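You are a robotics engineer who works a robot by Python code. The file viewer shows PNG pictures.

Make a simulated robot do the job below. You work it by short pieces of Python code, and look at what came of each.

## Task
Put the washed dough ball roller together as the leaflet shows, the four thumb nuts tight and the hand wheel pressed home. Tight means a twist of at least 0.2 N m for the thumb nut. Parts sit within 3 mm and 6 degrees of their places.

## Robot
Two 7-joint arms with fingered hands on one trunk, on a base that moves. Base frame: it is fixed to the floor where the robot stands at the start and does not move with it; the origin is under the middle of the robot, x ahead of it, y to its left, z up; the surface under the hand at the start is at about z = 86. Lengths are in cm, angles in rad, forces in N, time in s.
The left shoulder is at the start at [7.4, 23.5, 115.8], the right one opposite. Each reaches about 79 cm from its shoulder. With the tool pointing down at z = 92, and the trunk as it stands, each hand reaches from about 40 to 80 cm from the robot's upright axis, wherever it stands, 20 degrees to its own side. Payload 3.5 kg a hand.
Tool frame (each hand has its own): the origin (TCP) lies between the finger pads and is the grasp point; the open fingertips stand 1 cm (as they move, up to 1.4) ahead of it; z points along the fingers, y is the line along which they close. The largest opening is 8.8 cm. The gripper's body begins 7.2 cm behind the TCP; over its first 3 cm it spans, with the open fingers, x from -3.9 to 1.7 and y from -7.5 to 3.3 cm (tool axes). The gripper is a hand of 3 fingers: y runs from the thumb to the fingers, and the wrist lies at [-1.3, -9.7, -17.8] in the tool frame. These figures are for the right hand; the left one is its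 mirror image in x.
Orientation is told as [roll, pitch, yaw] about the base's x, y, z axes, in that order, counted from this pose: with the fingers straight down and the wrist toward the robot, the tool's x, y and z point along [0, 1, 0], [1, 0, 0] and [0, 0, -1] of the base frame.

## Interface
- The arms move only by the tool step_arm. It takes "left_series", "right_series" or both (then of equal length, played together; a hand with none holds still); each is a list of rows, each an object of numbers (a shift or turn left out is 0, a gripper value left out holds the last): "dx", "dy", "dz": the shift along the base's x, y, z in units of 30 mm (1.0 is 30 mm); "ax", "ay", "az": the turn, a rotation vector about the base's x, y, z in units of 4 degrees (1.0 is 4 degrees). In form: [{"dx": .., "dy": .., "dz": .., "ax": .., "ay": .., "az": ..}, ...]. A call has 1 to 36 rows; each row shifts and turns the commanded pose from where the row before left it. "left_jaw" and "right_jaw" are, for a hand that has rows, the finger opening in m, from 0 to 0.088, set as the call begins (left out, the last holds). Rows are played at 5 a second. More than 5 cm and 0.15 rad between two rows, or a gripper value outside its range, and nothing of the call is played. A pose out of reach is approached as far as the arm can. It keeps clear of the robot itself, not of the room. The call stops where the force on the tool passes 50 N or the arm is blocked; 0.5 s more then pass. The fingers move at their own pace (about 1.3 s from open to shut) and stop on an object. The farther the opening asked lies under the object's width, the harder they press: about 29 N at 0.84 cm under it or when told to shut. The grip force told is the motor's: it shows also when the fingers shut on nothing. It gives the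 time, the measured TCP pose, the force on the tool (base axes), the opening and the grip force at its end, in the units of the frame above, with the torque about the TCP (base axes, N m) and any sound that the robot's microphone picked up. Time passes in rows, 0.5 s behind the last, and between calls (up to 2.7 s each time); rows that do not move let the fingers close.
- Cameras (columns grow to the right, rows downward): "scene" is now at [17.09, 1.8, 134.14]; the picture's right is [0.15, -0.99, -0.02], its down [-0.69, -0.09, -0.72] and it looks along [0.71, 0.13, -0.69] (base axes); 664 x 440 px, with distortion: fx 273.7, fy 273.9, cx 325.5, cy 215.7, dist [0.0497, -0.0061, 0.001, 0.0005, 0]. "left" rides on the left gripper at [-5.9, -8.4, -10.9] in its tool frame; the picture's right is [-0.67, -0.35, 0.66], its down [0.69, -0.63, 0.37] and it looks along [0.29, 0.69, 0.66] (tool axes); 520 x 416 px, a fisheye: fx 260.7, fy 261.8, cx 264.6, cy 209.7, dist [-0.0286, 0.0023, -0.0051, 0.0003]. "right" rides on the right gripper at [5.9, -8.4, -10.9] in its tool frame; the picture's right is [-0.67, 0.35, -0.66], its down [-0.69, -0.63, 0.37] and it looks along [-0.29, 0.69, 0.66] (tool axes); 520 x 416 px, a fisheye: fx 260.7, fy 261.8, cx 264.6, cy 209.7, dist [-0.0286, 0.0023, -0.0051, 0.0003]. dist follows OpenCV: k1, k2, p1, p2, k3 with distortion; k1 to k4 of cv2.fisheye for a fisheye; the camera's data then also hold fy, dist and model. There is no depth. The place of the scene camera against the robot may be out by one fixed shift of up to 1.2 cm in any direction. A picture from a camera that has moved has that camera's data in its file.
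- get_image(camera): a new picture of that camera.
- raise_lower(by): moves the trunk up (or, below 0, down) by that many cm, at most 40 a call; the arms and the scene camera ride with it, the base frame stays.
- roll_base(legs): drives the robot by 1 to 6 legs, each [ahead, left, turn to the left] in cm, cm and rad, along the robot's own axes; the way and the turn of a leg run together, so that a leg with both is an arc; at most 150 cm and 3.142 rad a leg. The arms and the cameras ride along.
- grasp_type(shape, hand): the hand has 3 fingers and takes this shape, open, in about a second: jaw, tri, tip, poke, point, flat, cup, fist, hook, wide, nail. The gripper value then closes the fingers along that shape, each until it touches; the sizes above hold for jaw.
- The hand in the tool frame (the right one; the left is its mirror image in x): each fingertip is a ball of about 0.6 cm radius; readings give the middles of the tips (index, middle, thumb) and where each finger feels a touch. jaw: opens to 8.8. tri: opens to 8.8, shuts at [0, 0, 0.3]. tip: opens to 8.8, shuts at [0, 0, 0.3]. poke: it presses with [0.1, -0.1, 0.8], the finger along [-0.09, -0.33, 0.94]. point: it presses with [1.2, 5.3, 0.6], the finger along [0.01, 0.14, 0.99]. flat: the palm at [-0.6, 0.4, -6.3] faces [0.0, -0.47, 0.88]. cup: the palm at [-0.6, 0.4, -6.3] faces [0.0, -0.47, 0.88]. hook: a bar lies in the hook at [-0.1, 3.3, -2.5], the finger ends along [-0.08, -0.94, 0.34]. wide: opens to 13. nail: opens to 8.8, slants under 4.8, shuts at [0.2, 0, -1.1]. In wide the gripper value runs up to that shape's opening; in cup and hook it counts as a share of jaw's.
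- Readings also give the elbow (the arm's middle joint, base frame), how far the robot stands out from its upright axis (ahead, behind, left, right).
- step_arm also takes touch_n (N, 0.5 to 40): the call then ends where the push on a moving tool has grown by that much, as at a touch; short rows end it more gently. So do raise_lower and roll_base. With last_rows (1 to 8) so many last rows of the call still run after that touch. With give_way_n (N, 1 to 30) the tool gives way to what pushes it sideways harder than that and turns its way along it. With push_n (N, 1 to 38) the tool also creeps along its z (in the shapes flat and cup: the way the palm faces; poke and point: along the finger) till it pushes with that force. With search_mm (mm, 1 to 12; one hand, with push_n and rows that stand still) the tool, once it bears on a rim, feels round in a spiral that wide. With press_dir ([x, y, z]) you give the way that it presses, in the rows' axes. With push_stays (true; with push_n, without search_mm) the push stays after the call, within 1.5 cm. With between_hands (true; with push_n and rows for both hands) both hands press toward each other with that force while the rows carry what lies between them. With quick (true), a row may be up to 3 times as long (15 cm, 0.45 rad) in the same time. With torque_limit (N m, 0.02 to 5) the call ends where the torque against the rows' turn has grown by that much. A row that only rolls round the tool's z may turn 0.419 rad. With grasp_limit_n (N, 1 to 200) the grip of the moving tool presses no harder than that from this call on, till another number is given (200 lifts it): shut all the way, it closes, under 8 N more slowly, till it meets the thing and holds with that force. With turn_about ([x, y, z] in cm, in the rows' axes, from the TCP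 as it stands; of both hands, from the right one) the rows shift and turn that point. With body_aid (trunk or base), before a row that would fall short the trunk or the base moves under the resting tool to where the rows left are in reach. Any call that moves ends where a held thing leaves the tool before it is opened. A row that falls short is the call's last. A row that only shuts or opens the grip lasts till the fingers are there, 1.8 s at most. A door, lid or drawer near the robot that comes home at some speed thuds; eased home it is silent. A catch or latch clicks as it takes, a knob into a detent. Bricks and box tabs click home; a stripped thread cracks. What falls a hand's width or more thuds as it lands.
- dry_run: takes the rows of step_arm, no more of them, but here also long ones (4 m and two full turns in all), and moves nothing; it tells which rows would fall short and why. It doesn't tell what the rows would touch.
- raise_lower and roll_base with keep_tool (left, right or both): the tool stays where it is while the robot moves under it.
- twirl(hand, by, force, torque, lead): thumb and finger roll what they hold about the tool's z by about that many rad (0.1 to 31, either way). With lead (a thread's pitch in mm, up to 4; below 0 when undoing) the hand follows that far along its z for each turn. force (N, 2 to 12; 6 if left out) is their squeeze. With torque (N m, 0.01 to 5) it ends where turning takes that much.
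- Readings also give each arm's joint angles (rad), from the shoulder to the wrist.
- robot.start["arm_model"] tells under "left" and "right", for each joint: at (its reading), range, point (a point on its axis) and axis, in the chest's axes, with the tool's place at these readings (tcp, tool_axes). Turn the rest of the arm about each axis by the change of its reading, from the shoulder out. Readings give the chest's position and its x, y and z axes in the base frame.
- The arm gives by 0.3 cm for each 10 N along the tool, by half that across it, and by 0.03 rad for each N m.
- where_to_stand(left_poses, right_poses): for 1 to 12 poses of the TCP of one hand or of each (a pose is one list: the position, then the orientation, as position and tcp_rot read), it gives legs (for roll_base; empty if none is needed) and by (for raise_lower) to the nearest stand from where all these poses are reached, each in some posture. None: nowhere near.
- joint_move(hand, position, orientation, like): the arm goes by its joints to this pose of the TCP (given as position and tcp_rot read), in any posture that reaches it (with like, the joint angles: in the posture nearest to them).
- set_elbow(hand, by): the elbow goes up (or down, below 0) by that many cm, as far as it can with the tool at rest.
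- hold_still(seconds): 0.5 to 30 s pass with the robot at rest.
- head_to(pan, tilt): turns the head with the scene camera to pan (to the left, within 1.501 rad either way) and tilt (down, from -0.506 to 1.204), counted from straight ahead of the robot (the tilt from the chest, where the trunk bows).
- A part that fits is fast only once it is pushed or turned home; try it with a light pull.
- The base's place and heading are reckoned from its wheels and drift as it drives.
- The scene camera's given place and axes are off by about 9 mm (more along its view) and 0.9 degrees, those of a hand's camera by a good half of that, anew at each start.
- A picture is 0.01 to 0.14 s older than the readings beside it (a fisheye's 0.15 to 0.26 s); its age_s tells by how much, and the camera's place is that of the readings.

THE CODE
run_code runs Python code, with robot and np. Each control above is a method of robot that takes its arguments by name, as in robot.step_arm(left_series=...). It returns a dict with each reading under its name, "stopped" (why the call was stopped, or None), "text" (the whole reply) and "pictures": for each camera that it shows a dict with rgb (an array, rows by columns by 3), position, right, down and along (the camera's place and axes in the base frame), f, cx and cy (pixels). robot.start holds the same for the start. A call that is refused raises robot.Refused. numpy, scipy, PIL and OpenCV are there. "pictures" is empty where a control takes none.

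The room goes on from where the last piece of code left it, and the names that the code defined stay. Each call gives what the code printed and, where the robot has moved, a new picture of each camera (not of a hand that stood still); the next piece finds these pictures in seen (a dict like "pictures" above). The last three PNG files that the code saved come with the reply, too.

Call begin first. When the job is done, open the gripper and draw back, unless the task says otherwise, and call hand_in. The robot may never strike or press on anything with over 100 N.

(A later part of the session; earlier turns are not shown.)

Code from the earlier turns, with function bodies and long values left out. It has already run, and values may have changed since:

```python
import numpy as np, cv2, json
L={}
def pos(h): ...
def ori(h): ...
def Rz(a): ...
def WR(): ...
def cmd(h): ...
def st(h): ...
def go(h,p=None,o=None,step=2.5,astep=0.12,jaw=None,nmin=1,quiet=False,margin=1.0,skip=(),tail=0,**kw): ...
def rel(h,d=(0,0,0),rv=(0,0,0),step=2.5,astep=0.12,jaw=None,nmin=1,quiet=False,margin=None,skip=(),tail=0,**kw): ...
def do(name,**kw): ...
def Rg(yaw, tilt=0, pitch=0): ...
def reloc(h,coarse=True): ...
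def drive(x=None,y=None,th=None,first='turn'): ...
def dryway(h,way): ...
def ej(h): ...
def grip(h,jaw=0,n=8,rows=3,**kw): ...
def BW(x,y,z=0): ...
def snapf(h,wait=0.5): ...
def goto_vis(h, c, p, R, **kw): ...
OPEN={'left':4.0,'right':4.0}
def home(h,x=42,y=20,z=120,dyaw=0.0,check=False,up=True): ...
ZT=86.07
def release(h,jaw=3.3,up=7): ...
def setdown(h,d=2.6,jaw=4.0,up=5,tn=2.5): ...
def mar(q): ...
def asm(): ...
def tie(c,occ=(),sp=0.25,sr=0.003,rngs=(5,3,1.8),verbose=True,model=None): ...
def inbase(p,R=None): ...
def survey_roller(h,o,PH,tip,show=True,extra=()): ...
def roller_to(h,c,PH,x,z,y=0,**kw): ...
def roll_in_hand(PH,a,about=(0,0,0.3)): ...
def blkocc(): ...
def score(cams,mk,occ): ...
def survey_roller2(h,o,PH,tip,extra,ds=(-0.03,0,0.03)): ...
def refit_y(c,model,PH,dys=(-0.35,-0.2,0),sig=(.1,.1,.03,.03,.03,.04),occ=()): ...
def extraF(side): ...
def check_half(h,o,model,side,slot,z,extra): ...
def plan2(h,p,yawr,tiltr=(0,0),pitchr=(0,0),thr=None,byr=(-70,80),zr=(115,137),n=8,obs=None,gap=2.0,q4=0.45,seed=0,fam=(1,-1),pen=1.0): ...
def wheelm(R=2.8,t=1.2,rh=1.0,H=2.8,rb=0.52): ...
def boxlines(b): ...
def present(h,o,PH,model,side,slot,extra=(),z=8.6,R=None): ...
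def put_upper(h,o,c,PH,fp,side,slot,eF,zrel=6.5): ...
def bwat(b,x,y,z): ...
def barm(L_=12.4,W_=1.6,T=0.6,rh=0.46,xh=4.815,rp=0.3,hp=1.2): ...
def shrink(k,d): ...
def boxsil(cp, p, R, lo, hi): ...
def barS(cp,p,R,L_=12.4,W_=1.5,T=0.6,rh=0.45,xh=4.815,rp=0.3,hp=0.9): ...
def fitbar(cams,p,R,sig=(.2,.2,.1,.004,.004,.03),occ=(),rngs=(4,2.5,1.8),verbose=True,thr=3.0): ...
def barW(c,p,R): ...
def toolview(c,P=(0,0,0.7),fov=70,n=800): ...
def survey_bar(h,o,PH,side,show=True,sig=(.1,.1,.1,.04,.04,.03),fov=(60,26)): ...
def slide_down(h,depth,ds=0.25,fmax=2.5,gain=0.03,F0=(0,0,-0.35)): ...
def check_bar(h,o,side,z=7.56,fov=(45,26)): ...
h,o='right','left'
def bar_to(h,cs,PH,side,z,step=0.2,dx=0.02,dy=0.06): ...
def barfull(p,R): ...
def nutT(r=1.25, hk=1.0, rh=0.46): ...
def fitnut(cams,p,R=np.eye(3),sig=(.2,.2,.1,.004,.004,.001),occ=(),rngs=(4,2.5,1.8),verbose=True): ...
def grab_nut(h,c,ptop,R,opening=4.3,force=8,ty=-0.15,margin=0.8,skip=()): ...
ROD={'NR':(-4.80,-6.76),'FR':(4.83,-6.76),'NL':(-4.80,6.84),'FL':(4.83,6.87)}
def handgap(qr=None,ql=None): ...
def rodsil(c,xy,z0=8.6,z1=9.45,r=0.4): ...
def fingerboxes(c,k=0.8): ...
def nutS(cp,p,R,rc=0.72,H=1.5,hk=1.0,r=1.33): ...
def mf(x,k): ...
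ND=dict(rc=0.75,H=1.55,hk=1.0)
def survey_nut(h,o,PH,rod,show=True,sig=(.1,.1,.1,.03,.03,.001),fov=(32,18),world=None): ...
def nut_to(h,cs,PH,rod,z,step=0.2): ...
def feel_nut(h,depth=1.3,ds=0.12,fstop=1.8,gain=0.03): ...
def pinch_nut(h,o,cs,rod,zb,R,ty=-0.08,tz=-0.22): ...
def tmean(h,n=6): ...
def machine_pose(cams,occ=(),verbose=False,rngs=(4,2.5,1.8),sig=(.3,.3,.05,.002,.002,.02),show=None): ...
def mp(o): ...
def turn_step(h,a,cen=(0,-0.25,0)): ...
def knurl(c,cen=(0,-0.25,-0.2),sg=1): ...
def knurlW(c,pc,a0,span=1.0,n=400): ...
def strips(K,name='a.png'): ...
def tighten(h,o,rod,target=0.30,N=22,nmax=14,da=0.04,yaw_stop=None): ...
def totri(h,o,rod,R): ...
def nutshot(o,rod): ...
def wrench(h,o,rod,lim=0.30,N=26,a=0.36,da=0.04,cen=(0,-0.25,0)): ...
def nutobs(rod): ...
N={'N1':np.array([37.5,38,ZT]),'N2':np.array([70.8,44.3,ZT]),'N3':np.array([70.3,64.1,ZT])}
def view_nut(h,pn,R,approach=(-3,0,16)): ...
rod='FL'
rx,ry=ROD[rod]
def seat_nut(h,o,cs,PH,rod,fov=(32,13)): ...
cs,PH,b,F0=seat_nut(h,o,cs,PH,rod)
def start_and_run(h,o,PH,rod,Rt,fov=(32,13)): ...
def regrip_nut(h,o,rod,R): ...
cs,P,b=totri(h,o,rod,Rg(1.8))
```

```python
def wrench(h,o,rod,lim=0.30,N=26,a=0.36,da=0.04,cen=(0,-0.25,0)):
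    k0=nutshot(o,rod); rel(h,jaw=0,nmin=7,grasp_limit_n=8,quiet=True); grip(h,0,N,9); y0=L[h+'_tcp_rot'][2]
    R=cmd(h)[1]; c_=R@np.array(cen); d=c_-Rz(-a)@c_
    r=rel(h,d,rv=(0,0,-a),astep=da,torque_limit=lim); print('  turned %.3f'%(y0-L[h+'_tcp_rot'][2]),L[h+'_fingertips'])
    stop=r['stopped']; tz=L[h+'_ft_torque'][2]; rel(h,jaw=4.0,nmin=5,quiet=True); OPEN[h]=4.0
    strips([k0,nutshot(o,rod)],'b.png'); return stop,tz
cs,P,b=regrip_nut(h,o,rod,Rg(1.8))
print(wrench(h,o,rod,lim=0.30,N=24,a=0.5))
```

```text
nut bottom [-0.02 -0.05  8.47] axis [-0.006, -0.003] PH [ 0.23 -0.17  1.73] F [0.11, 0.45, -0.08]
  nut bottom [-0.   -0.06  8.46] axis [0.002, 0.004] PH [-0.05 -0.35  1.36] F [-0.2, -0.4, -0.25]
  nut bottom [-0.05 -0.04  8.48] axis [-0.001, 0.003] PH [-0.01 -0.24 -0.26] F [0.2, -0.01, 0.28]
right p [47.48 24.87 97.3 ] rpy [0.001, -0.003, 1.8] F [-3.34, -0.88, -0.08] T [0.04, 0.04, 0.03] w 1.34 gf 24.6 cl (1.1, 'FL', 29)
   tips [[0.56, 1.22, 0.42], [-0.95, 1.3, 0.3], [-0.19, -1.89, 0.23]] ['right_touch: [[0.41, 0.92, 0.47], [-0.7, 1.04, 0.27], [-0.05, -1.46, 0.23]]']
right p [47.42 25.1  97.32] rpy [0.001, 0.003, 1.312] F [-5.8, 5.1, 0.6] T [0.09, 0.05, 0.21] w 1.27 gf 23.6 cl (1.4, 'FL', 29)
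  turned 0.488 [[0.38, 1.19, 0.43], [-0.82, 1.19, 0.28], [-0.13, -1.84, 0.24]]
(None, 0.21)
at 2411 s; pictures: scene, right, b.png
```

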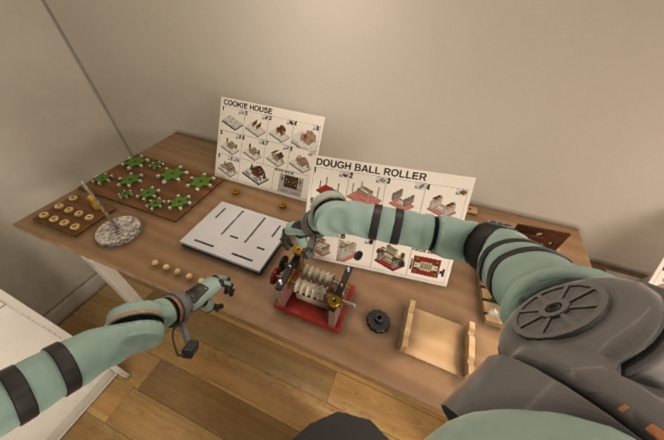

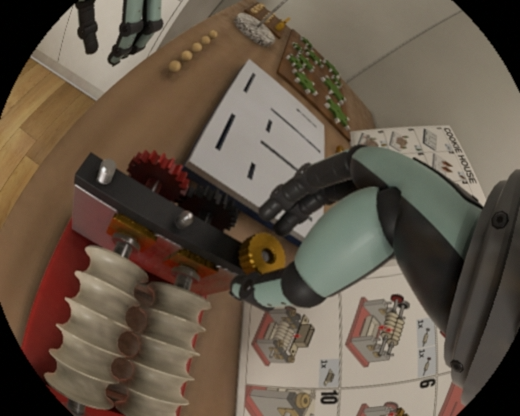

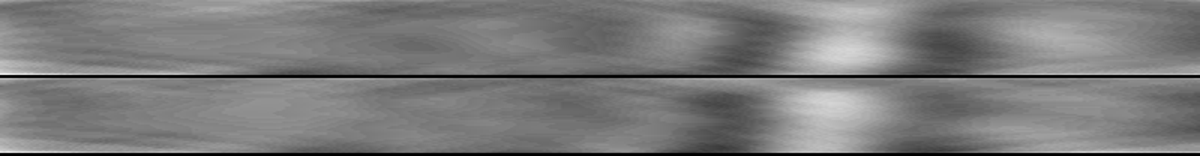

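```python
def pinch_nut(h,o,cs,rod,zb,R,ty=-0.08,tz=-0.22,tx=0.0):
    ptop=BW(*ROD[rod],zb+ND['H']); t=np.array([tx,ty,tz]); p=ptop-R@t
    goto_vis(h,cs[0],p+[0,0,1.6],R,step=0.8,margin=None,quiet=True)
    for k in range(4):
        cs,P,b=survey_nut(h,o,None,rod,world=(ptop,np.eye(3)),show=False)
        d=cs[0]['R']@(P[0]-t)
        if np.abs(d).max()<0.07 or k==3: break
        rel(h,d,step=0.2,touch_n=3,quiet=True) if k==0 else rel(h,d,step=0.1,quiet=True)
    return cs,P,b
def regrip_nut(h,o,rod,R,tx=0.0,ty=-0.25,tz=-0.22):
    go(h,pos(h)+[0,0,2],R,quiet=True,margin=None)
    cs,P,b=survey_nut(h,o,None,rod,world=(BW(*ROD[rod],8.48+1.55),np.eye(3)),show=False)
    return pinch_nut(h,o,cs,rod,8.48,R,ty=ty,tz=tz,tx=tx)
def tighten(h,o,rod,cen,target=0.30,N=20,nmax=8,da=0.06):
    T0,F0=tmean(h,5); rel(h,jaw=0,nmin=7,grasp_limit_n=8,quiet=True); grip(h,0,N,8)
    K=[knurl(snapf(h,0),cen)]; tot=0; best=0
    for i in range(nmax):
        turn_step(h,-da,cen=(cen[0],cen[1],0)); tot+=da; t1=L[h+'_ft_torque'][2]; T,F=tmean(h,2); F=F-F0; tips=np.array(L[h+'_fingertips'])
        tz=(T[2]*2+t1)/3-T0[2]-np.cross(ori(h)@np.array(cen)/100,F)[2]; best=max(best,tz); K.append(knurl(snapf(h,0),cen))
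        print('%.2f'%tot,'Tnut %.3f'%tz,'F tool',ori(h).T@F,'tips x',tips[:,0],'w',L[h+'_gripper_width'],L[h+'_gripper_force'])
        if tz>=target or abs(tips[2][0])>0.5 or L[h+'_gripper_width']<1.15 or tz<best-0.07 or np.linalg.norm(F)>9: break
    rel(h,jaw=4.0,nmin=5,quiet=True); OPEN[h]=4.0; strips(K); return best
cs,P,b=regrip_nut(h,o,rod,Rg(1.8),tx=-0.15)
print(tighten(h,o,rod,P[0]))
```

```text
nut bottom [-0.01 -0.06  8.47] axis [-0.01, -0.003] PH [-0.18 -0.31  1.76] F [-0.06, 0.34, -0.03]
  nut bottom [ 0.   -0.07  8.46] axis [-0.003, 0.0] PH [-0.11 -0.28  1.43] F [0.08, 0.05, 0.27]
  nut bottom [-0.04 -0.04  8.47] axis [-0.012, 0.002] PH [-0.09 -0.19 -0.2 ] F [0.09, -0.24, -0.12]
right p [47.42 24.95 97.39] rpy [-0.001, 0.006, 1.796] F [1.32, 0.49, -0.03] T [0.03, 0.01, 0.02] w 1.57 gf 19.6 cl (1.1, 'FL', 29)
   tips [[0.76, 1.3, 0.4], [-0.71, 1.32, 0.3], [-0.08, -1.75, 0.32]] ['right_touch: [[0.7, 1.05, 0.32], [-0.6, 1.12, 0.31], [-0.02, -1.47, 0.26]]']
0.06 Tnut 0.053 F tool [-2.12 -0.99  0.07] tips x [ 0.76 -0.71 -0.04] w 1.59 19.8
0.12 Tnut 0.161 F tool [-0.48  0.98  0.19] tips x [ 0.69 -0.88  0.42] w 1.6 20.5
0.18 Tnut 0.101 F tool [ 4.03 -1.2  -0.45] tips x [ 0.7  -0.88  0.21] w 1.52 19.8
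0.24 Tnut 0.051 F tool [ 5.8  -1.36 -0.28] tips x [ 0.7  -0.89 -0.03] w 1.52 19.5
0.1608607489769392
at 2433 s; pictures: scene, right, a.png
```

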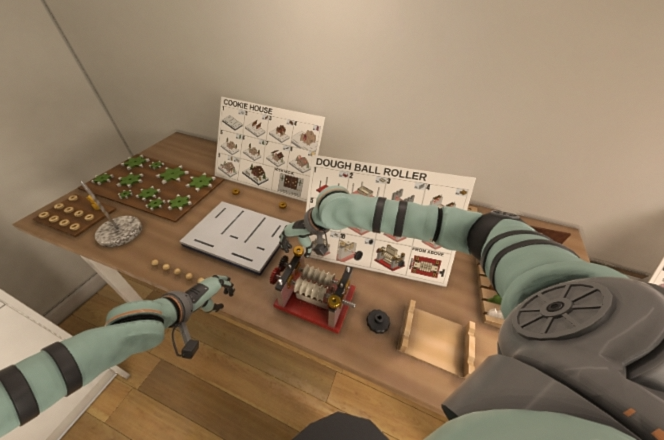

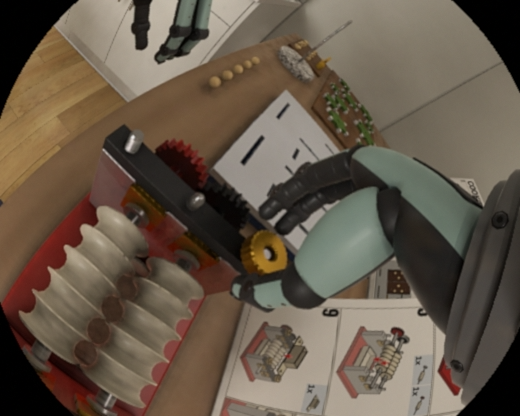

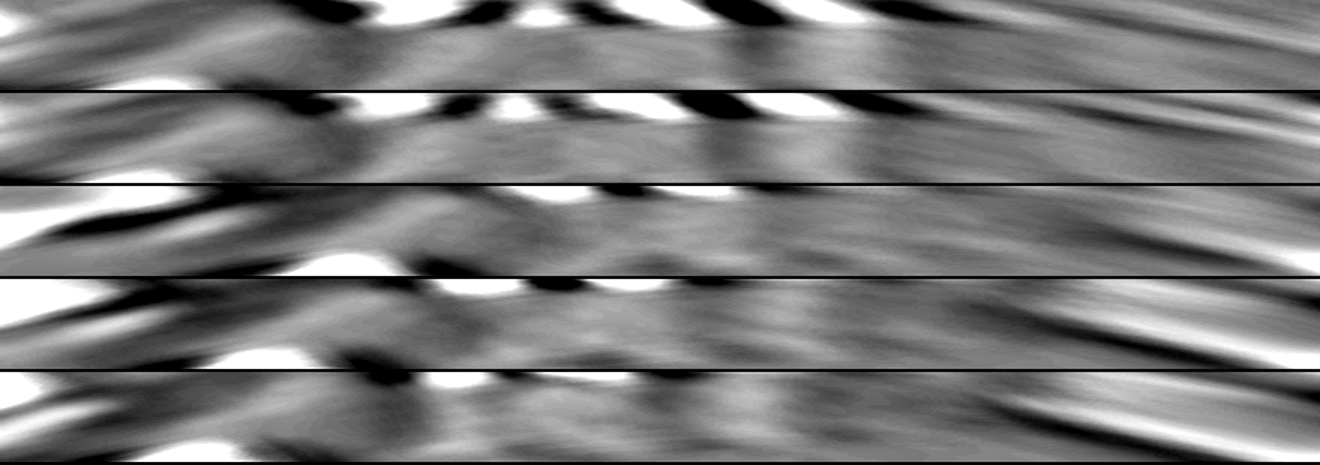

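```python
def totip(h,o,rod,R):
    rel(h,(0,0,3),step=0.8,quiet=True); do('grasp_type',shape='tip',hand=h); OPEN[h]=3.7; go(h,None,R,jaw=3.7,nmin=6,quiet=True,grasp_limit_n=200)
    cs,P,b=survey_nut(h,o,None,rod,world=(BW(*ROD[rod],8.48+1.55),np.eye(3)),show=False)
    return pinch_nut(h,o,cs,rod,8.48,R)
cs,P,b=totip(h,o,rod,Rg(1.8))
k0=nutshot(o,rod); t0=L['time_s']
r=do('twirl',hand=h,by=2.5,force=12,torque=0.24,lead=0.3); st(h); print(L['time_s']-t0,L['right_fingertips'])
strips([k0,nutshot(o,rod)])
```

```text
nut bottom [-0.06 -0.05  8.49] axis [-0.002, -0.014] PH [ 0.06 -0.22  2.83] F [-0.18, 0.32, 0.3]
  nut bottom [-0.04 -0.05  8.48] axis [0.001, -0.0] PH [-0.   -0.16  1.32] F [-0.04, 0.07, -0.14]
  nut bottom [ 0.   -0.08  8.46] axis [0.009, 0.017] PH [-0.03 -0.05 -0.13] F [-0.06, -0.16, 0.06]
  nut bottom [-0.01 -0.06  8.46] axis [-0.003, 0.015] PH [ 0.02 -0.14 -0.21] F [0.02, 0.25, -0.13]
  >> fingers rolled: 2.513 | strokes: 4
right p [48.7  23.54 97.38] rpy [-0.001, 0.002, 0.029] F [-0.09, -1.08, 0.37] T [-0.03, -0.01, -0.01] w 3.2 gf 0.0 cl (1.2, 'FL', 30)
19.40000000000009 [[-0.03, 2.15, 0.32], [-0.86, -0.32, -3.95], [-0.03, -2.35, 0.36]]
at 2462 s; pictures: scene, right, a.png
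```

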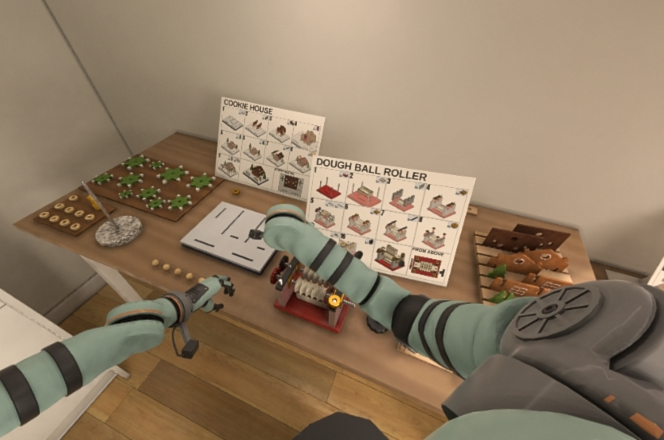

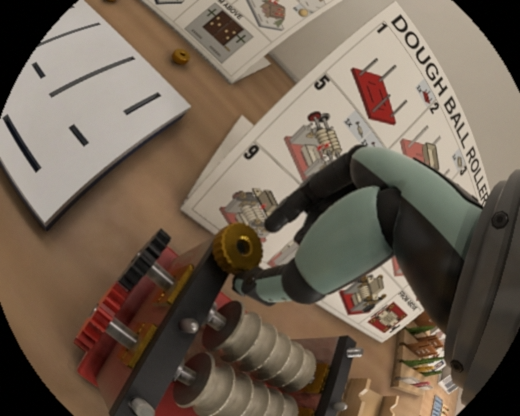

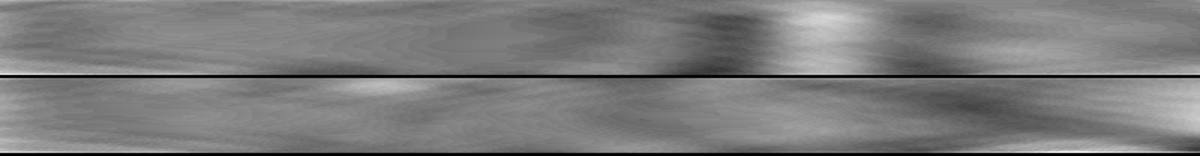

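```python
rel(h,(0,0,3.5),step=0.5,touch_n=4); go(h,BW(rx,ry,14),Rg(1.6),quiet=True); ej(h)
cs,P,b=survey_nut(h,o,None,rod,world=(BW(rx,ry,8.48+1.55),np.eye(3)),fov=(40,13)); print(mp(o))
strips([k0,nutshot(o,rod)],'b.png')
```

```text
right p [ 48.74  23.44 100.86] rpy [-0.001, 0.002, 0.029] F [-0.5, -0.2, 0.0] T [0.03, 0.0, -0.04] w 3.03 gf 0.0 cl (4.1, 'FL', 30)
   q [0.447, 0.817, -0.408, 1.751, 1.325, -1.33, 0.349] elbow [ 46.48 -13.36 114.97]
  nut bottom [-0.07 -0.07  8.47] axis [0.005, -0.01] PH [-0.01 -0.43  3.83] F [0.41, -0.11, -0.2]
[-0.045, -0.102, -0.001]
at 2468 s; pictures: scene, right, a.png, b.png
```

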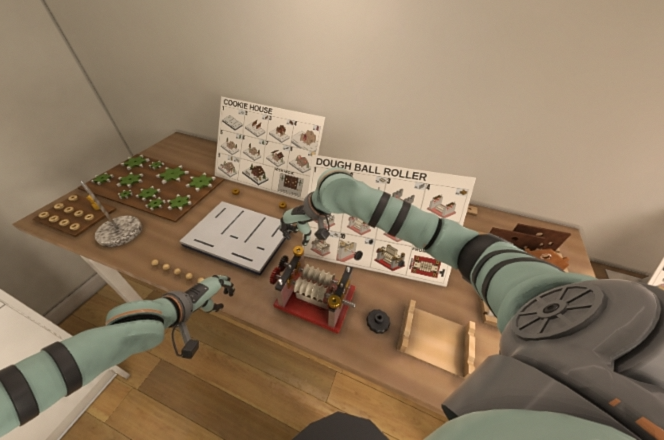

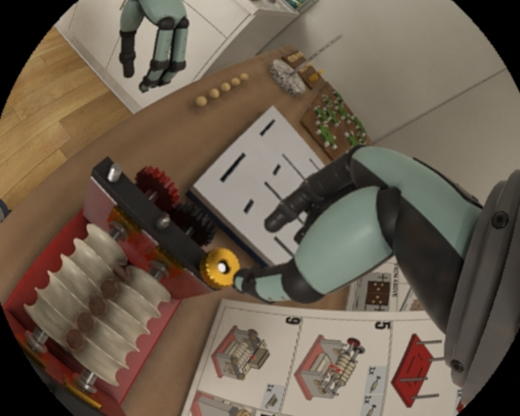

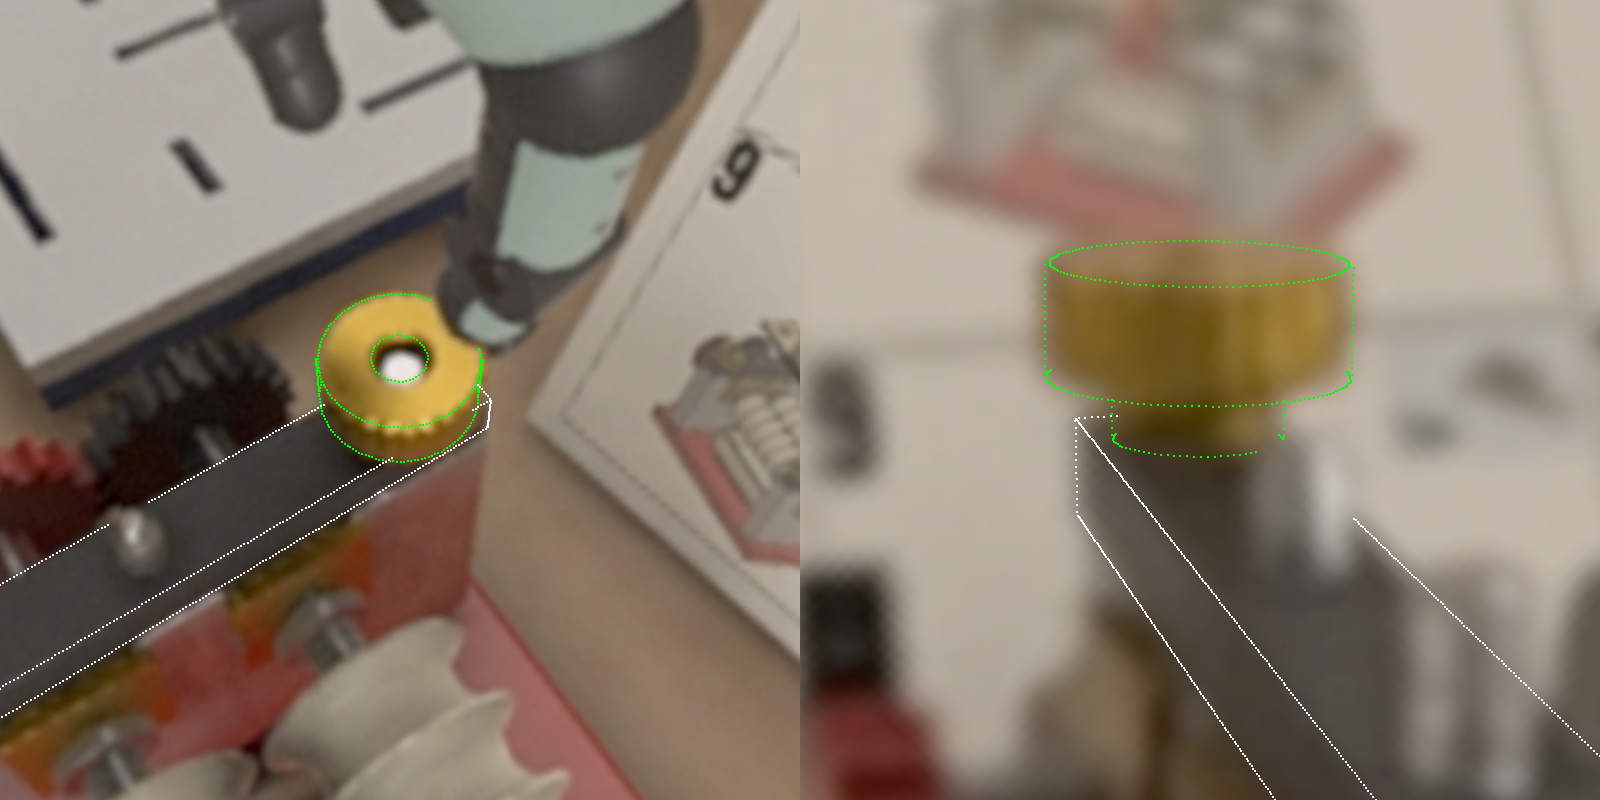

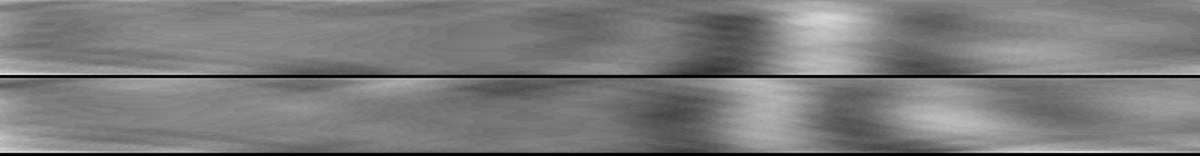

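```python
import io,contextlib
def quietly(f,*a,**k):
    with contextlib.redirect_stdout(io.StringIO()): return f(*a,**k)
def trial(h,o,rod,N,a=0.3,piv=0.0,da=0.05,lim=0.32,tx=0.0,ty=-0.25,yaw=1.8,tz=-0.22,op=4.0):
    cs,P,b=quietly(regrip_nut,h,o,rod,Rg(yaw),tx=tx,ty=ty,tz=tz); cen=P[0]
    rel(h,jaw=0,nmin=12,grasp_limit_n=N,quiet=True); tips0=np.array(L[h+'_fingertips']); F0=ori(h).T@WR()@np.array(L[h+'_mean force']); y0=L[h+'_tcp_rot'][2]; g0=L[h+'_gripper_force']
    R=cmd(h)[1]; c_=R@np.array([cen[0],cen[1]+piv,0]); d=c_-Rz(-a)@c_
    r=quietly(rel,h,d,rv=(0,0,-a),astep=da,torque_limit=lim); F=WR()@np.array(L[h+'_ft_force']); tips=np.array(L[h+'_fingertips'])
    tz_=L[h+'_ft_torque'][2]-np.cross(ori(h)@cen/100,F)[2]; w=L[h+'_gripper_width']; ang=y0-L[h+'_tcp_rot'][2]
    print('N %d/%.0f piv %.1f a %.2f'%(N,g0,piv,ang),'T %.3f'%tz_,'F0',F0.round(1),'F',(ori(h).T@F).round(1),'x0',tips0[:,0],'x',tips[:,0],'w',w,'STOP' if r['stopped'] else '')
    rel(h,jaw=op,nmin=5,quiet=True); OPEN[h]=op; return tz_,r['stopped']
do('grasp_type',shape='tri',hand=h); OPEN[h]=4.0; go(h,BW(rx,ry,11.5),Rg(1.8),jaw=4.0,nmin=6,quiet=True,margin=None)
K=[]
for N_,piv in [(12,0),(16,0),(16,-0.8),(22,-0.8)]:
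    trial(h,o,rod,N_,piv=piv); K.append(nutshot(o,rod))
strips(K)
```

```text
N 12/9 piv 0.0 a 0.30 T 0.165 F0 [ 0.2  0.2 -0.1] F [2.  0.7 0.1] x0 [ 0.84 -0.85  0.04] x [ 0.72 -0.85 -0.35] w 1.75 
N 16/16 piv 0.0 a 0.30 T 0.182 F0 [ 0.5 -0.2  0. ] F [ 1.1 -1.5  3.7] x0 [ 0.7  -0.8  -0.08] x [ 0.72 -0.78 -0.31] w 1.67 
N 16/12 piv -0.8 a 0.30 T 0.155 F0 [0.6 0.1 0. ] F [ 4.8 -4.  -0.3] x0 [ 0.81 -0.84  0.04] x [ 0.8  -0.72 -0.33] w 1.68 
N 22/16 piv -0.8 a 0.30 T 0.183 F0 [ 0.4 -0.6 -0.1] F [ 4.3 -1.2  0.5] x0 [ 0.82 -0.79 -0.09] x [ 0.9  -0.4  -0.36] w 1.32
at 2525 s; pictures: scene, right, a.png
```

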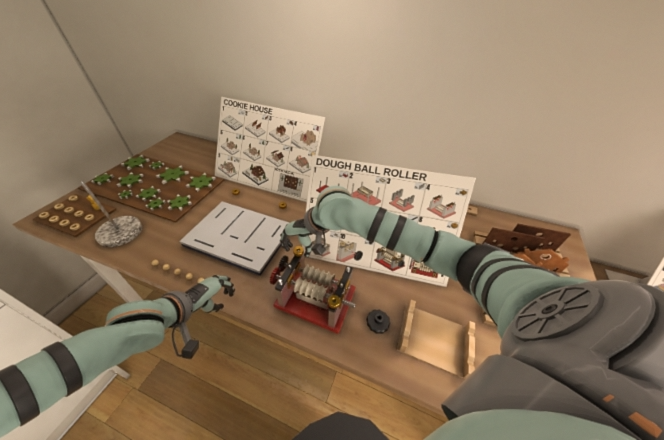

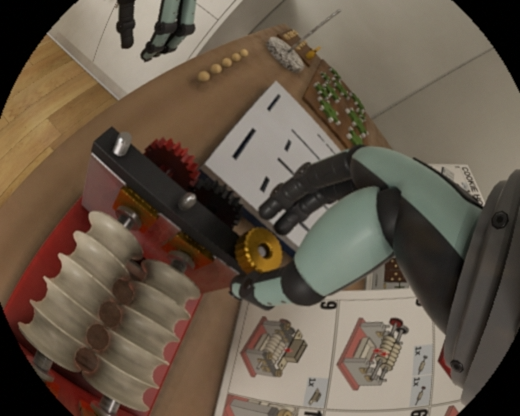

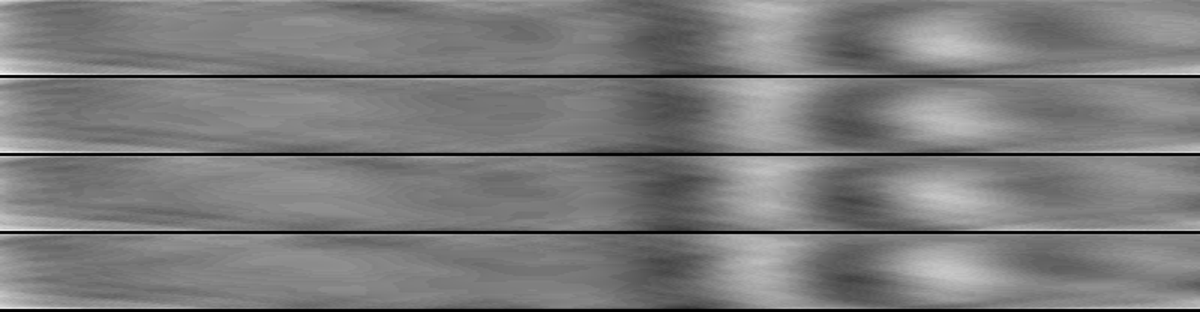

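```python
def trial(h,o,rod,N,a=0.3,piv=0.0,da=0.05,lim=0.32,tx=0.0,ty=-0.25,yaw=1.8,tz=-0.22,op=4.0):
    cs,P,b=quietly(regrip_nut,h,o,rod,Rg(yaw),tx=tx,ty=ty,tz=tz); cen=P[0]
    rel(h,jaw=0,nmin=12,grasp_limit_n=N,quiet=True)
    for k in range(4):
        if L[h+'_gripper_force']>0.92*N: break
        do('hold_still',seconds=0.8)
    tips0=np.array(L[h+'_fingertips']); F0=ori(h).T@WR()@np.array(L[h+'_mean force']); y0=L[h+'_tcp_rot'][2]; g0=L[h+'_gripper_force']
    R=cmd(h)[1]; c_=R@np.array([cen[0],cen[1]+piv,0]); d=c_-Rz(-a)@c_
    r=quietly(rel,h,d,rv=(0,0,-a),astep=da,torque_limit=lim); F=WR()@np.array(L[h+'_ft_force']); tips=np.array(L[h+'_fingertips'])
    tz_=L[h+'_ft_torque'][2]-np.cross(ori(h)@cen/100,F)[2]; w=L[h+'_gripper_width']; ang=y0-L[h+'_tcp_rot'][2]
    print('N %d/%.0f piv %.1f a %.2f'%(N,g0,piv,ang),'T %.3f'%tz_,'F0',F0.round(1),'F',(ori(h).T@F).round(1),'x0',tips0[:,0],'x',tips[:,0],'w',w,r['stopped'] or '')
    rel(h,jaw=op,nmin=5,quiet=True); OPEN[h]=op; return tz_,r['stopped']
K=K[-1:]
for N_,a_,piv in [(14,0.55,0),(18,0.55,0),(18,0.55,0.6)]:
    trial(h,o,rod,N_,a=a_,piv=piv,da=0.07); K.append(nutshot(o,rod))
strips(K)
```

```text
N 14/14 piv 0.0 a 0.55 T 0.149 F0 [ 0.2 -1.1  0. ] F [-0.8 -3.8 -0.2] x0 [ 0.77 -0.71 -0.05] x [ 0.73 -0.75  0.18] w 1.51 
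N 18/12 piv 0.0 a 0.55 T 0.276 F0 [-0.3  0.5 -0. ] F [-1.3 -3.6 -0.3] x0 [ 0.82 -0.64 -0.04] x [ 0.98 -0.62 -0.53] w 1.53 
N 18/12 piv 0.6 a 0.55 T -0.021 F0 [ 1.   0.6 -0.1] F [ 3.6  7.8 -0.2] x0 [ 0.85 -0.75 -0.06] x [ 0.57 -0.93  1.12] w 1.57
at 2578 s; pictures: scene, right, a.png
```

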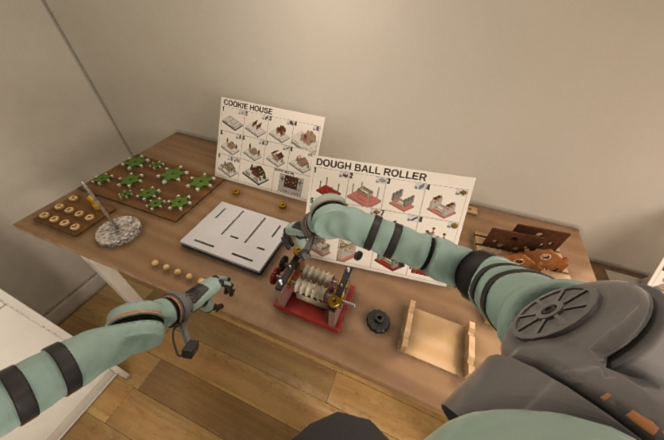

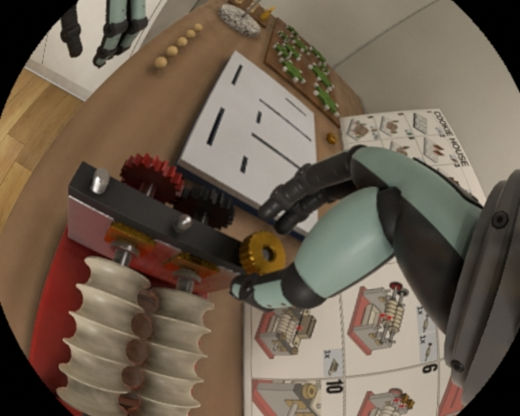

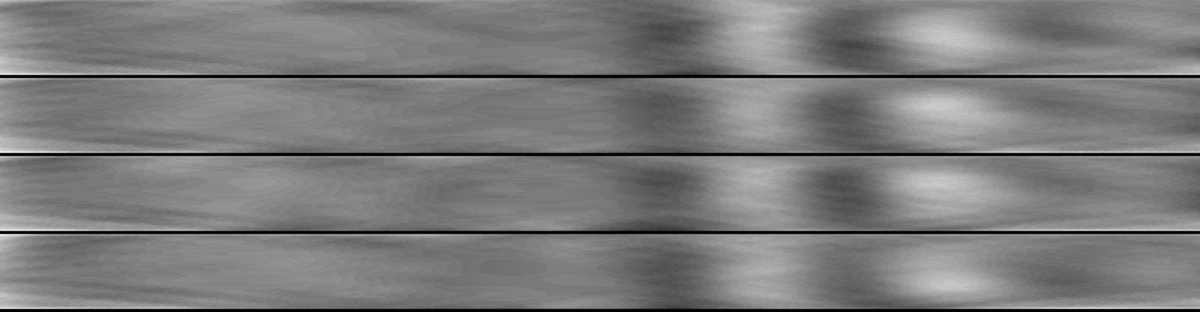

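```python
nutobs('FL'); rel(h,(0,0,4),step=0.6,touch_n=4,quiet=True); rel(h,(0,0,5),quiet=True)
go(o,pos(o)+[-5,3,10],quiet=True); home('left',x=45,z=117); home('right',x=45,z=117)
drive(7,50,0.25,first='move'); reloc('right'); st('left'); st('right')
```

```text
left p [  6.96  45.12 116.94] rpy [-0.006, 0.003, 1.017] F [0.9, -0.1, -0.1] T [-0.01, 0.0, 0.01] w 1.93 gf 0.0 cl (40.7, 'barL', 29)
   q [1.553, 1.312, -1.506, 2.208, 1.422, -1.354, 1.789] elbow [-27.35  39.41 141.52]
right p [ 41.26  24.25 117.07] rpy [0.0, -0.001, 1.019] F [0.4, -0.7, 0.1] T [0.03, -0.02, 0.0] w 4.08 gf 0.0 cl (16.6, 'gusR', 7)
   q [0.808, 0.937, -0.546, 2.178, 1.52, -2.094, 1.73] elbow [ 50.47  -7.74 123.76]
base [ 7.42 50.37  0.25] gap 4.4 None
reloc right n 171 rms 0.14 [-0.   -0.51 -0.07] [-0.03  0.09 -0.29]
W [-0.3977, -0.0538, -0.0391] base [ 7.45 50.06  0.25]
left p [ 45.77  80.6  116.9 ] rpy [-0.005, 0.001, 0.247] F [0.28, -0.16, 0.42] T [0.03, -0.01, -0.01] w 1.93 gf 0.1 cl (11.0, 'star', 30)
right p [ 55.79  41.71 117.11] rpy [-0.001, 0.0, 0.248] F [-0.13, -0.1, -0.05] T [0.02, 0.0, -0.01] w 4.08 gf 0.0 cl (15.2, 'leaf', 29)
at 2594 s; pictures: scene, right, left
```

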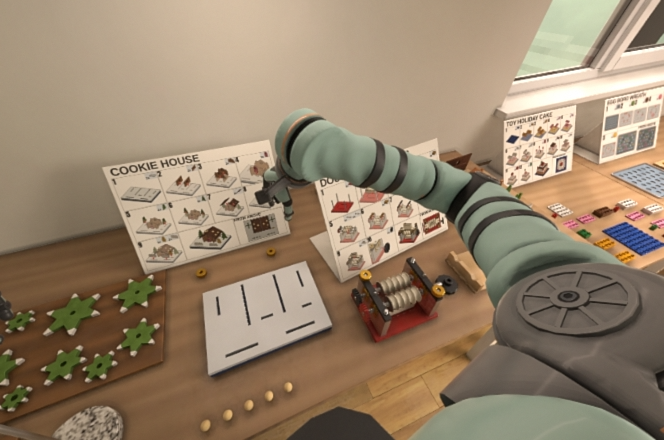

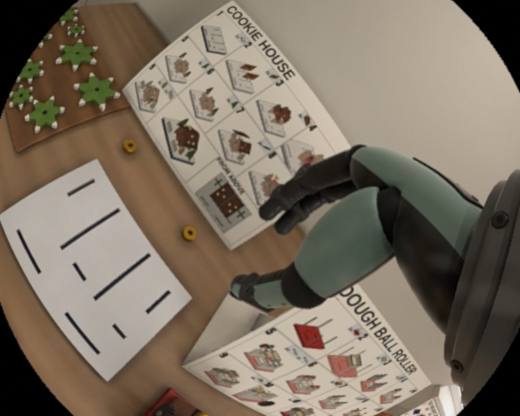

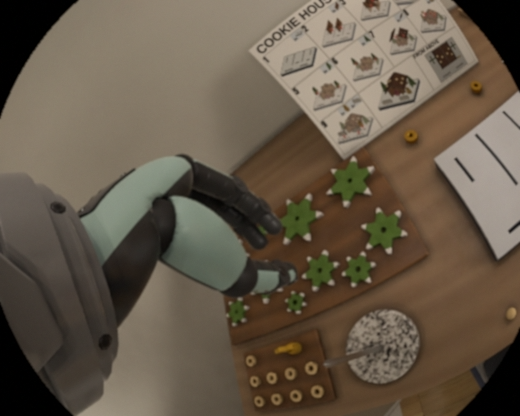

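```python
do('set_elbow',hand='right',by=12); ej(h)
Rn=Rg(0.3); p=N['N2']
dryway(h,[(p+[-6,0,18],Rn),(p+[0,0,10],Rn),(p+[0,0,1.4],Rn)])
c2,pt=view_nut(h,p,Rn,approach=(-6,0,18))
```

```text
q [1.223, 1.237, -1.112, 2.196, 1.459, -1.597, 1.772] elbow [ 40.43  10.04 135.82]
7 ['every row is in reach']
   [ 64.8   44.3  104.07] (10.0, 'leaf', 21) err 0.0 q [ 1.04  0.94 -1.18  1.69  1.1  -1.24  1.43]
   [70.8  44.3  96.07] (6.4, 'leaf2', 29) err 0.0 q [ 1.    0.73 -1.22  1.22  1.02 -0.93  1.15]
   [70.8  44.3  87.47] (2.3, 'board', 30) err 0.0 q [ 0.93  0.55 -1.26  0.9   0.91 -0.69  1.03]
right p [70.85 44.33 90.96] rpy [-0.001, 0.002, 0.297] F [-0.4, 0.4, 0.3] T [0.01, 0.03, -0.01] w 4.24 gf 0.1 cl (3.4, 'board', 30)
   q [0.942, 0.634, -1.21, 1.061, 0.937, -0.817, 1.079] elbow [ 42.35  22.02 119.96]
mfit n 113 of 113 med|r| 0.28 x [0.033, -0.04, 0.0, -0.0, -0.0, 0.0]
mfit n 242 of 249 med|r| 0.33 x [-0.03, 0.014, 0.018, -0.0, -0.0, 0.0]
[70.56 44.21 87.67]
at 2602 s; pictures: scene, right, a.png
```

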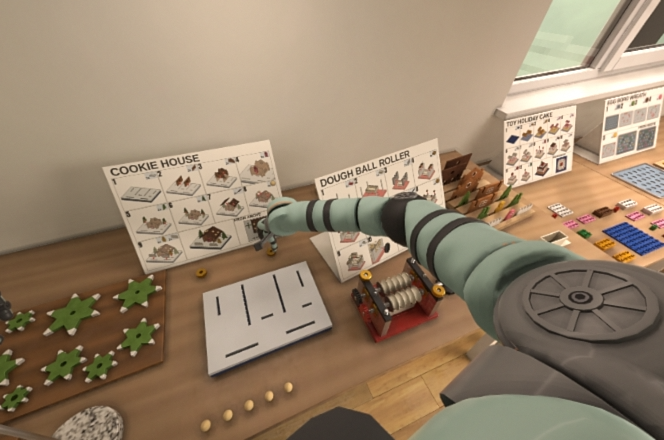

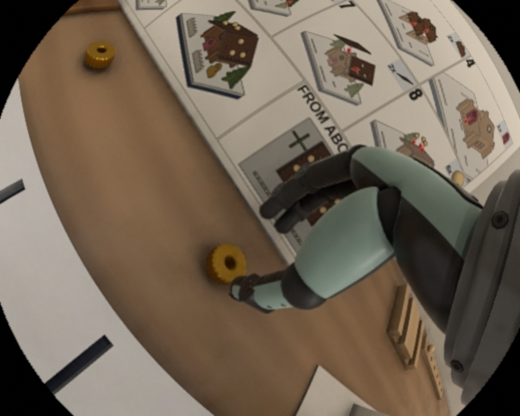

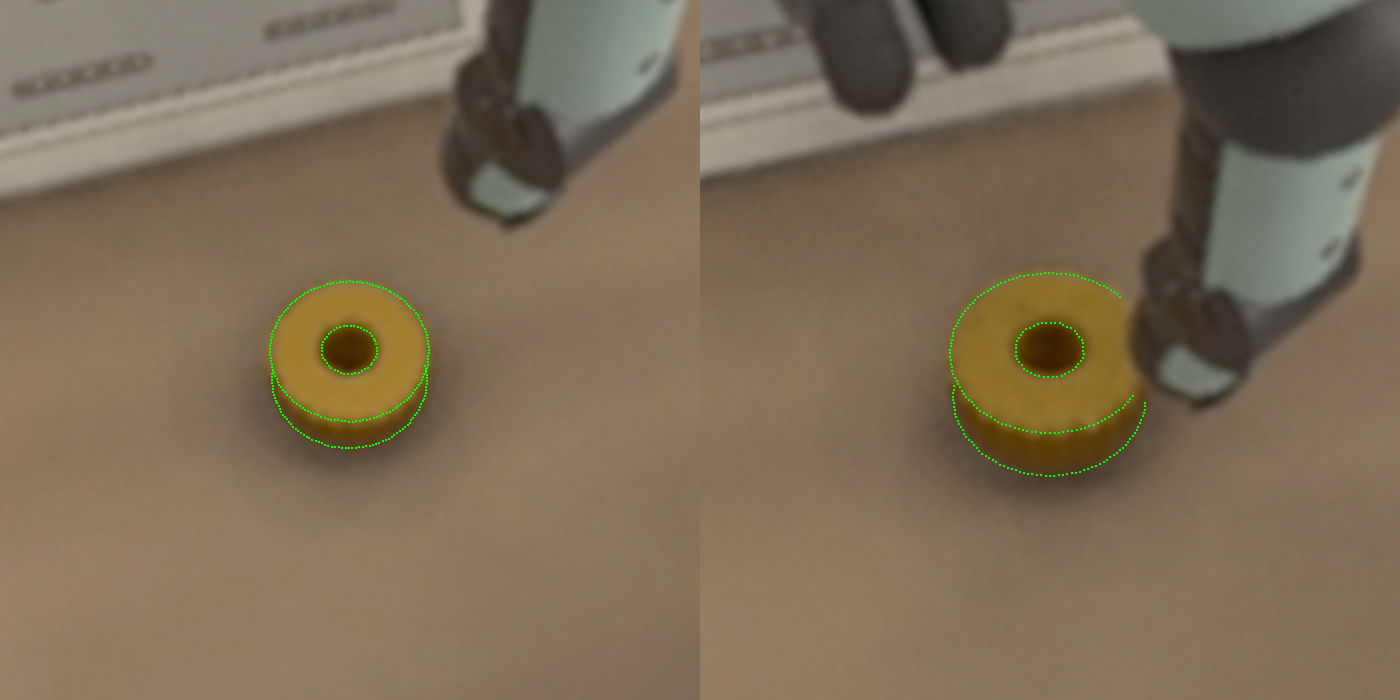

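```python
PH=grab_nut(h,c2,pt,Rn,ty=-0.22)
assert PH is not None and 1.4<L['right_gripper_width']<2.1
rel(h,(0,0,8),step=1.5,margin=0.8,quiet=True)
ps=np.array([37.5,39,ZT]); Rs=Rg(0.9)
dryway(h,[((55,44,97),Rg(0.6)),(ps+[0,0,6],Rs),(ps+[0,0,1.3],Rs)]);
```

```text
last [ 0.01 -0.02 -1.8 ]
right p [70.85 44.29 87.61] rpy [0.001, -0.005, 0.305] F [0.5, -0.6, -0.8] T [-0.01, 0.03, 0.01] w 4.24 gf 0.1 cl (1.9, 'board', 30)
right p [70.83 44.29 87.59] rpy [0.001, -0.005, 0.305] F [-0.02, 0.14, 0.4] T [-0.01, -0.03, 0.01] w 2.02 gf 5.5 cl (1.8, 'board', 30)
   tips [[0.69, 1.43, 0.43], [-0.64, 1.51, 0.31], [0.03, -1.97, 0.19]] ['right_touch: [[0.44, 1.16, 0.4], [-0.5, 1.12, 0.24], [0.02, -1.41, 0.14]]']
mfit n 84 of 85 med|r| 0.53 x [0.026, -0.048, 0.001, -0.002, -0.002, -0.0]
PH [-0.03 -0.27 -0.08]
8 ['every row is in reach']
   [55 44 97] (6.8, 'leaf', 20) err 0.0 q [ 0.8   1.   -1.21  1.94  0.85 -1.06  1.28]
   [37.5  39.   92.07] (3.9, 'board', 29) err 0.0 q [ 0.42  1.18 -1.31  2.32  0.37 -0.93  1.23]
   [37.5  39.   87.37] (2.3, 'board', 29) err 0.0 q [ 0.37  1.1  -1.33  2.16  0.25 -0.84  1.21]
at 2611 s; pictures: scene, right, a.png
```

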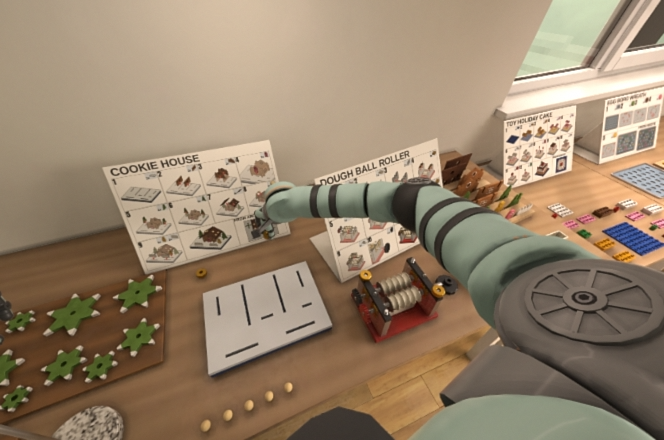

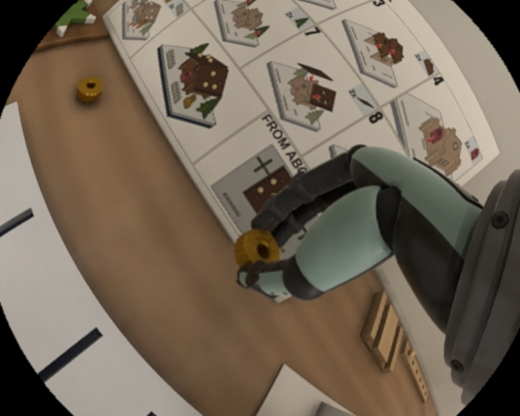

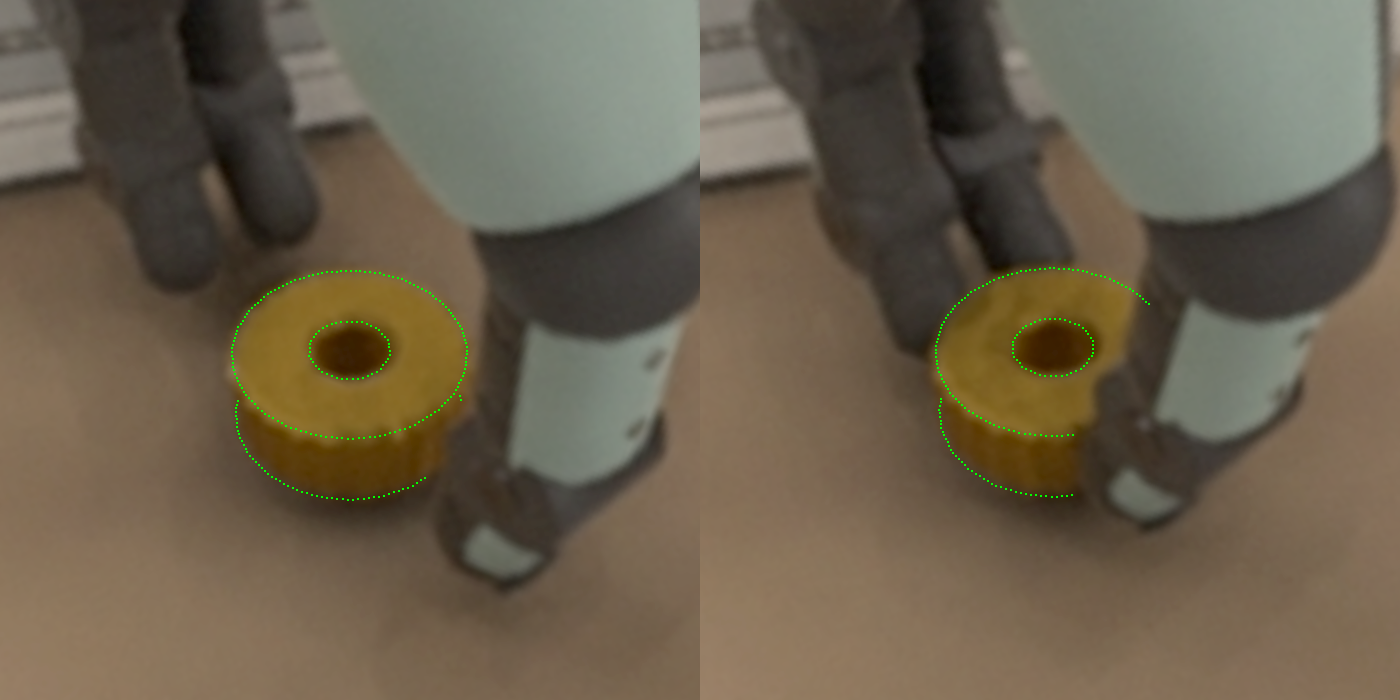

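```python
go(h,(55,44,97),Rg(0.6),quiet=True); go(h,ps+[0,0,6],Rs,quiet=True); go(h,ps+[0,0,2.4],Rs,step=0.8,quiet=True)
p_=setdown(h,d=1.4,jaw=4.0,up=6); print(p_)
Rn=Rg(0.6); p=N['N3']
dryway(h,[((50,48,100),Rg(0.7)),(p+[-6,-2,14],Rn),(p+[0,0,10],Rn),(p+[0,0,1.4],Rn)]);
```

```text
>> stopped in row 9 (right hand): the force on the tool changed by as much as was asked; the commanded pose now lies on the row's line, as far along as the tool got
right p [37.63 39.06 87.62] rpy [-0.002, -0.005, 0.904] F [0.9, 0.0, -1.0] T [0.01, 0.0, 0.0] w 1.81 gf 7.1 cl (2.5, 'board', 29)
right p [37.58 38.96 93.7 ] rpy [-0.002, -0.005, 0.904] F [0.2, -0.6, 0.2] T [0.01, 0.0, -0.01] w 3.74 gf 0.1 cl (5.9, 'board', 29)
[37.62 39.06 87.62]
11 ['right hand would fall short: row 10, 11 (row 10: the arm is stretched; short by 3.9 cm and 0.0 rad; the last pose is in reach with the trunk moved by -15.0 cm; with body_aid the robot looks for a place from which the rows are in reach)']
   [ 50  48 100] (5.7, 'board', 29) err 0.0 q [ 0.82  0.95 -1.19  2.1   0.9  -1.24  1.34]
   [ 64.3   62.1  100.07] (11.1, 'board', 29) err 0.0 q [ 1.13  0.42 -1.18  1.18  1.06 -1.08  1.06]
   [70.3  64.1  96.07] (7.1, 'leaf2', 29) err 0.001 q [ 1.26 -0.01 -1.08  0.2   1.33 -0.7   0.29]
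   [70.3  64.1  87.47] (-2.2, 'board', 28) err 0.47 q [ 1.07 -0.09 -1.55  0.06  1.92 -0.53  0.01]
at 2625 s; pictures: scene, right
```

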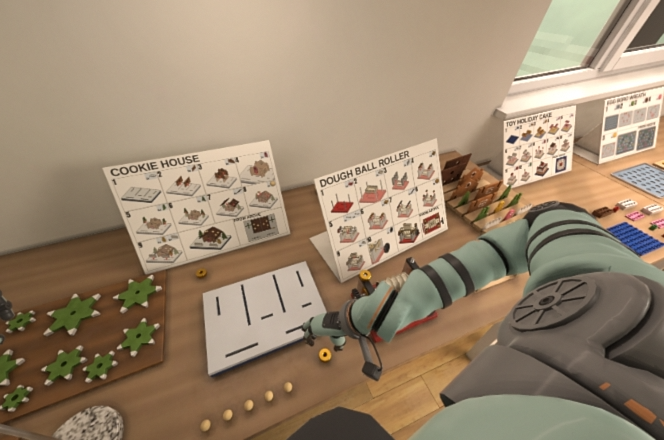

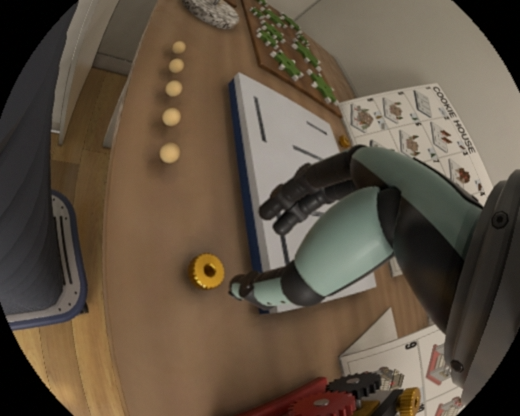

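```python
go(h,(50,48,104),Rg(0.7),quiet=True)
drive(7,53,0.5,first='move'); reloc('right',coarse=True) 
way=[(p+[-6,-2,14],Rn),(p+[0,0,10],Rn),(p+[0,0,1.4],Rn)]; dryway(h,way); st('left')
```

```text
base [ 7.06 53.16  0.5 ] gap 2.9 None
locate: few points 0
7 ['every row is in reach']
   [ 64.3   62.1  100.07] (11.3, 'board', 29) err 0.0 q [ 0.94  0.88 -1.13  1.6   1.02 -1.15  1.3 ]
   [70.3  64.1  96.07] (7.1, 'leaf2', 29) err 0.0 q [ 0.99  0.7  -1.16  1.16  1.06 -0.91  1.01]
   [70.3  64.1  87.47] (2.2, 'board', 30) err 0.0 q [ 0.93  0.51 -1.2   0.82  0.98 -0.66  0.85]
left p [ 36.35  92.29 117.09] rpy [-0.005, 0.001, 0.499] F [0.03, -0.09, -0.19] T [-0.01, 0.01, 0.0] w 1.93 gf 0.2 cl (11.2, 'star', 30)
at 2629 s; pictures: scene, right, left
```

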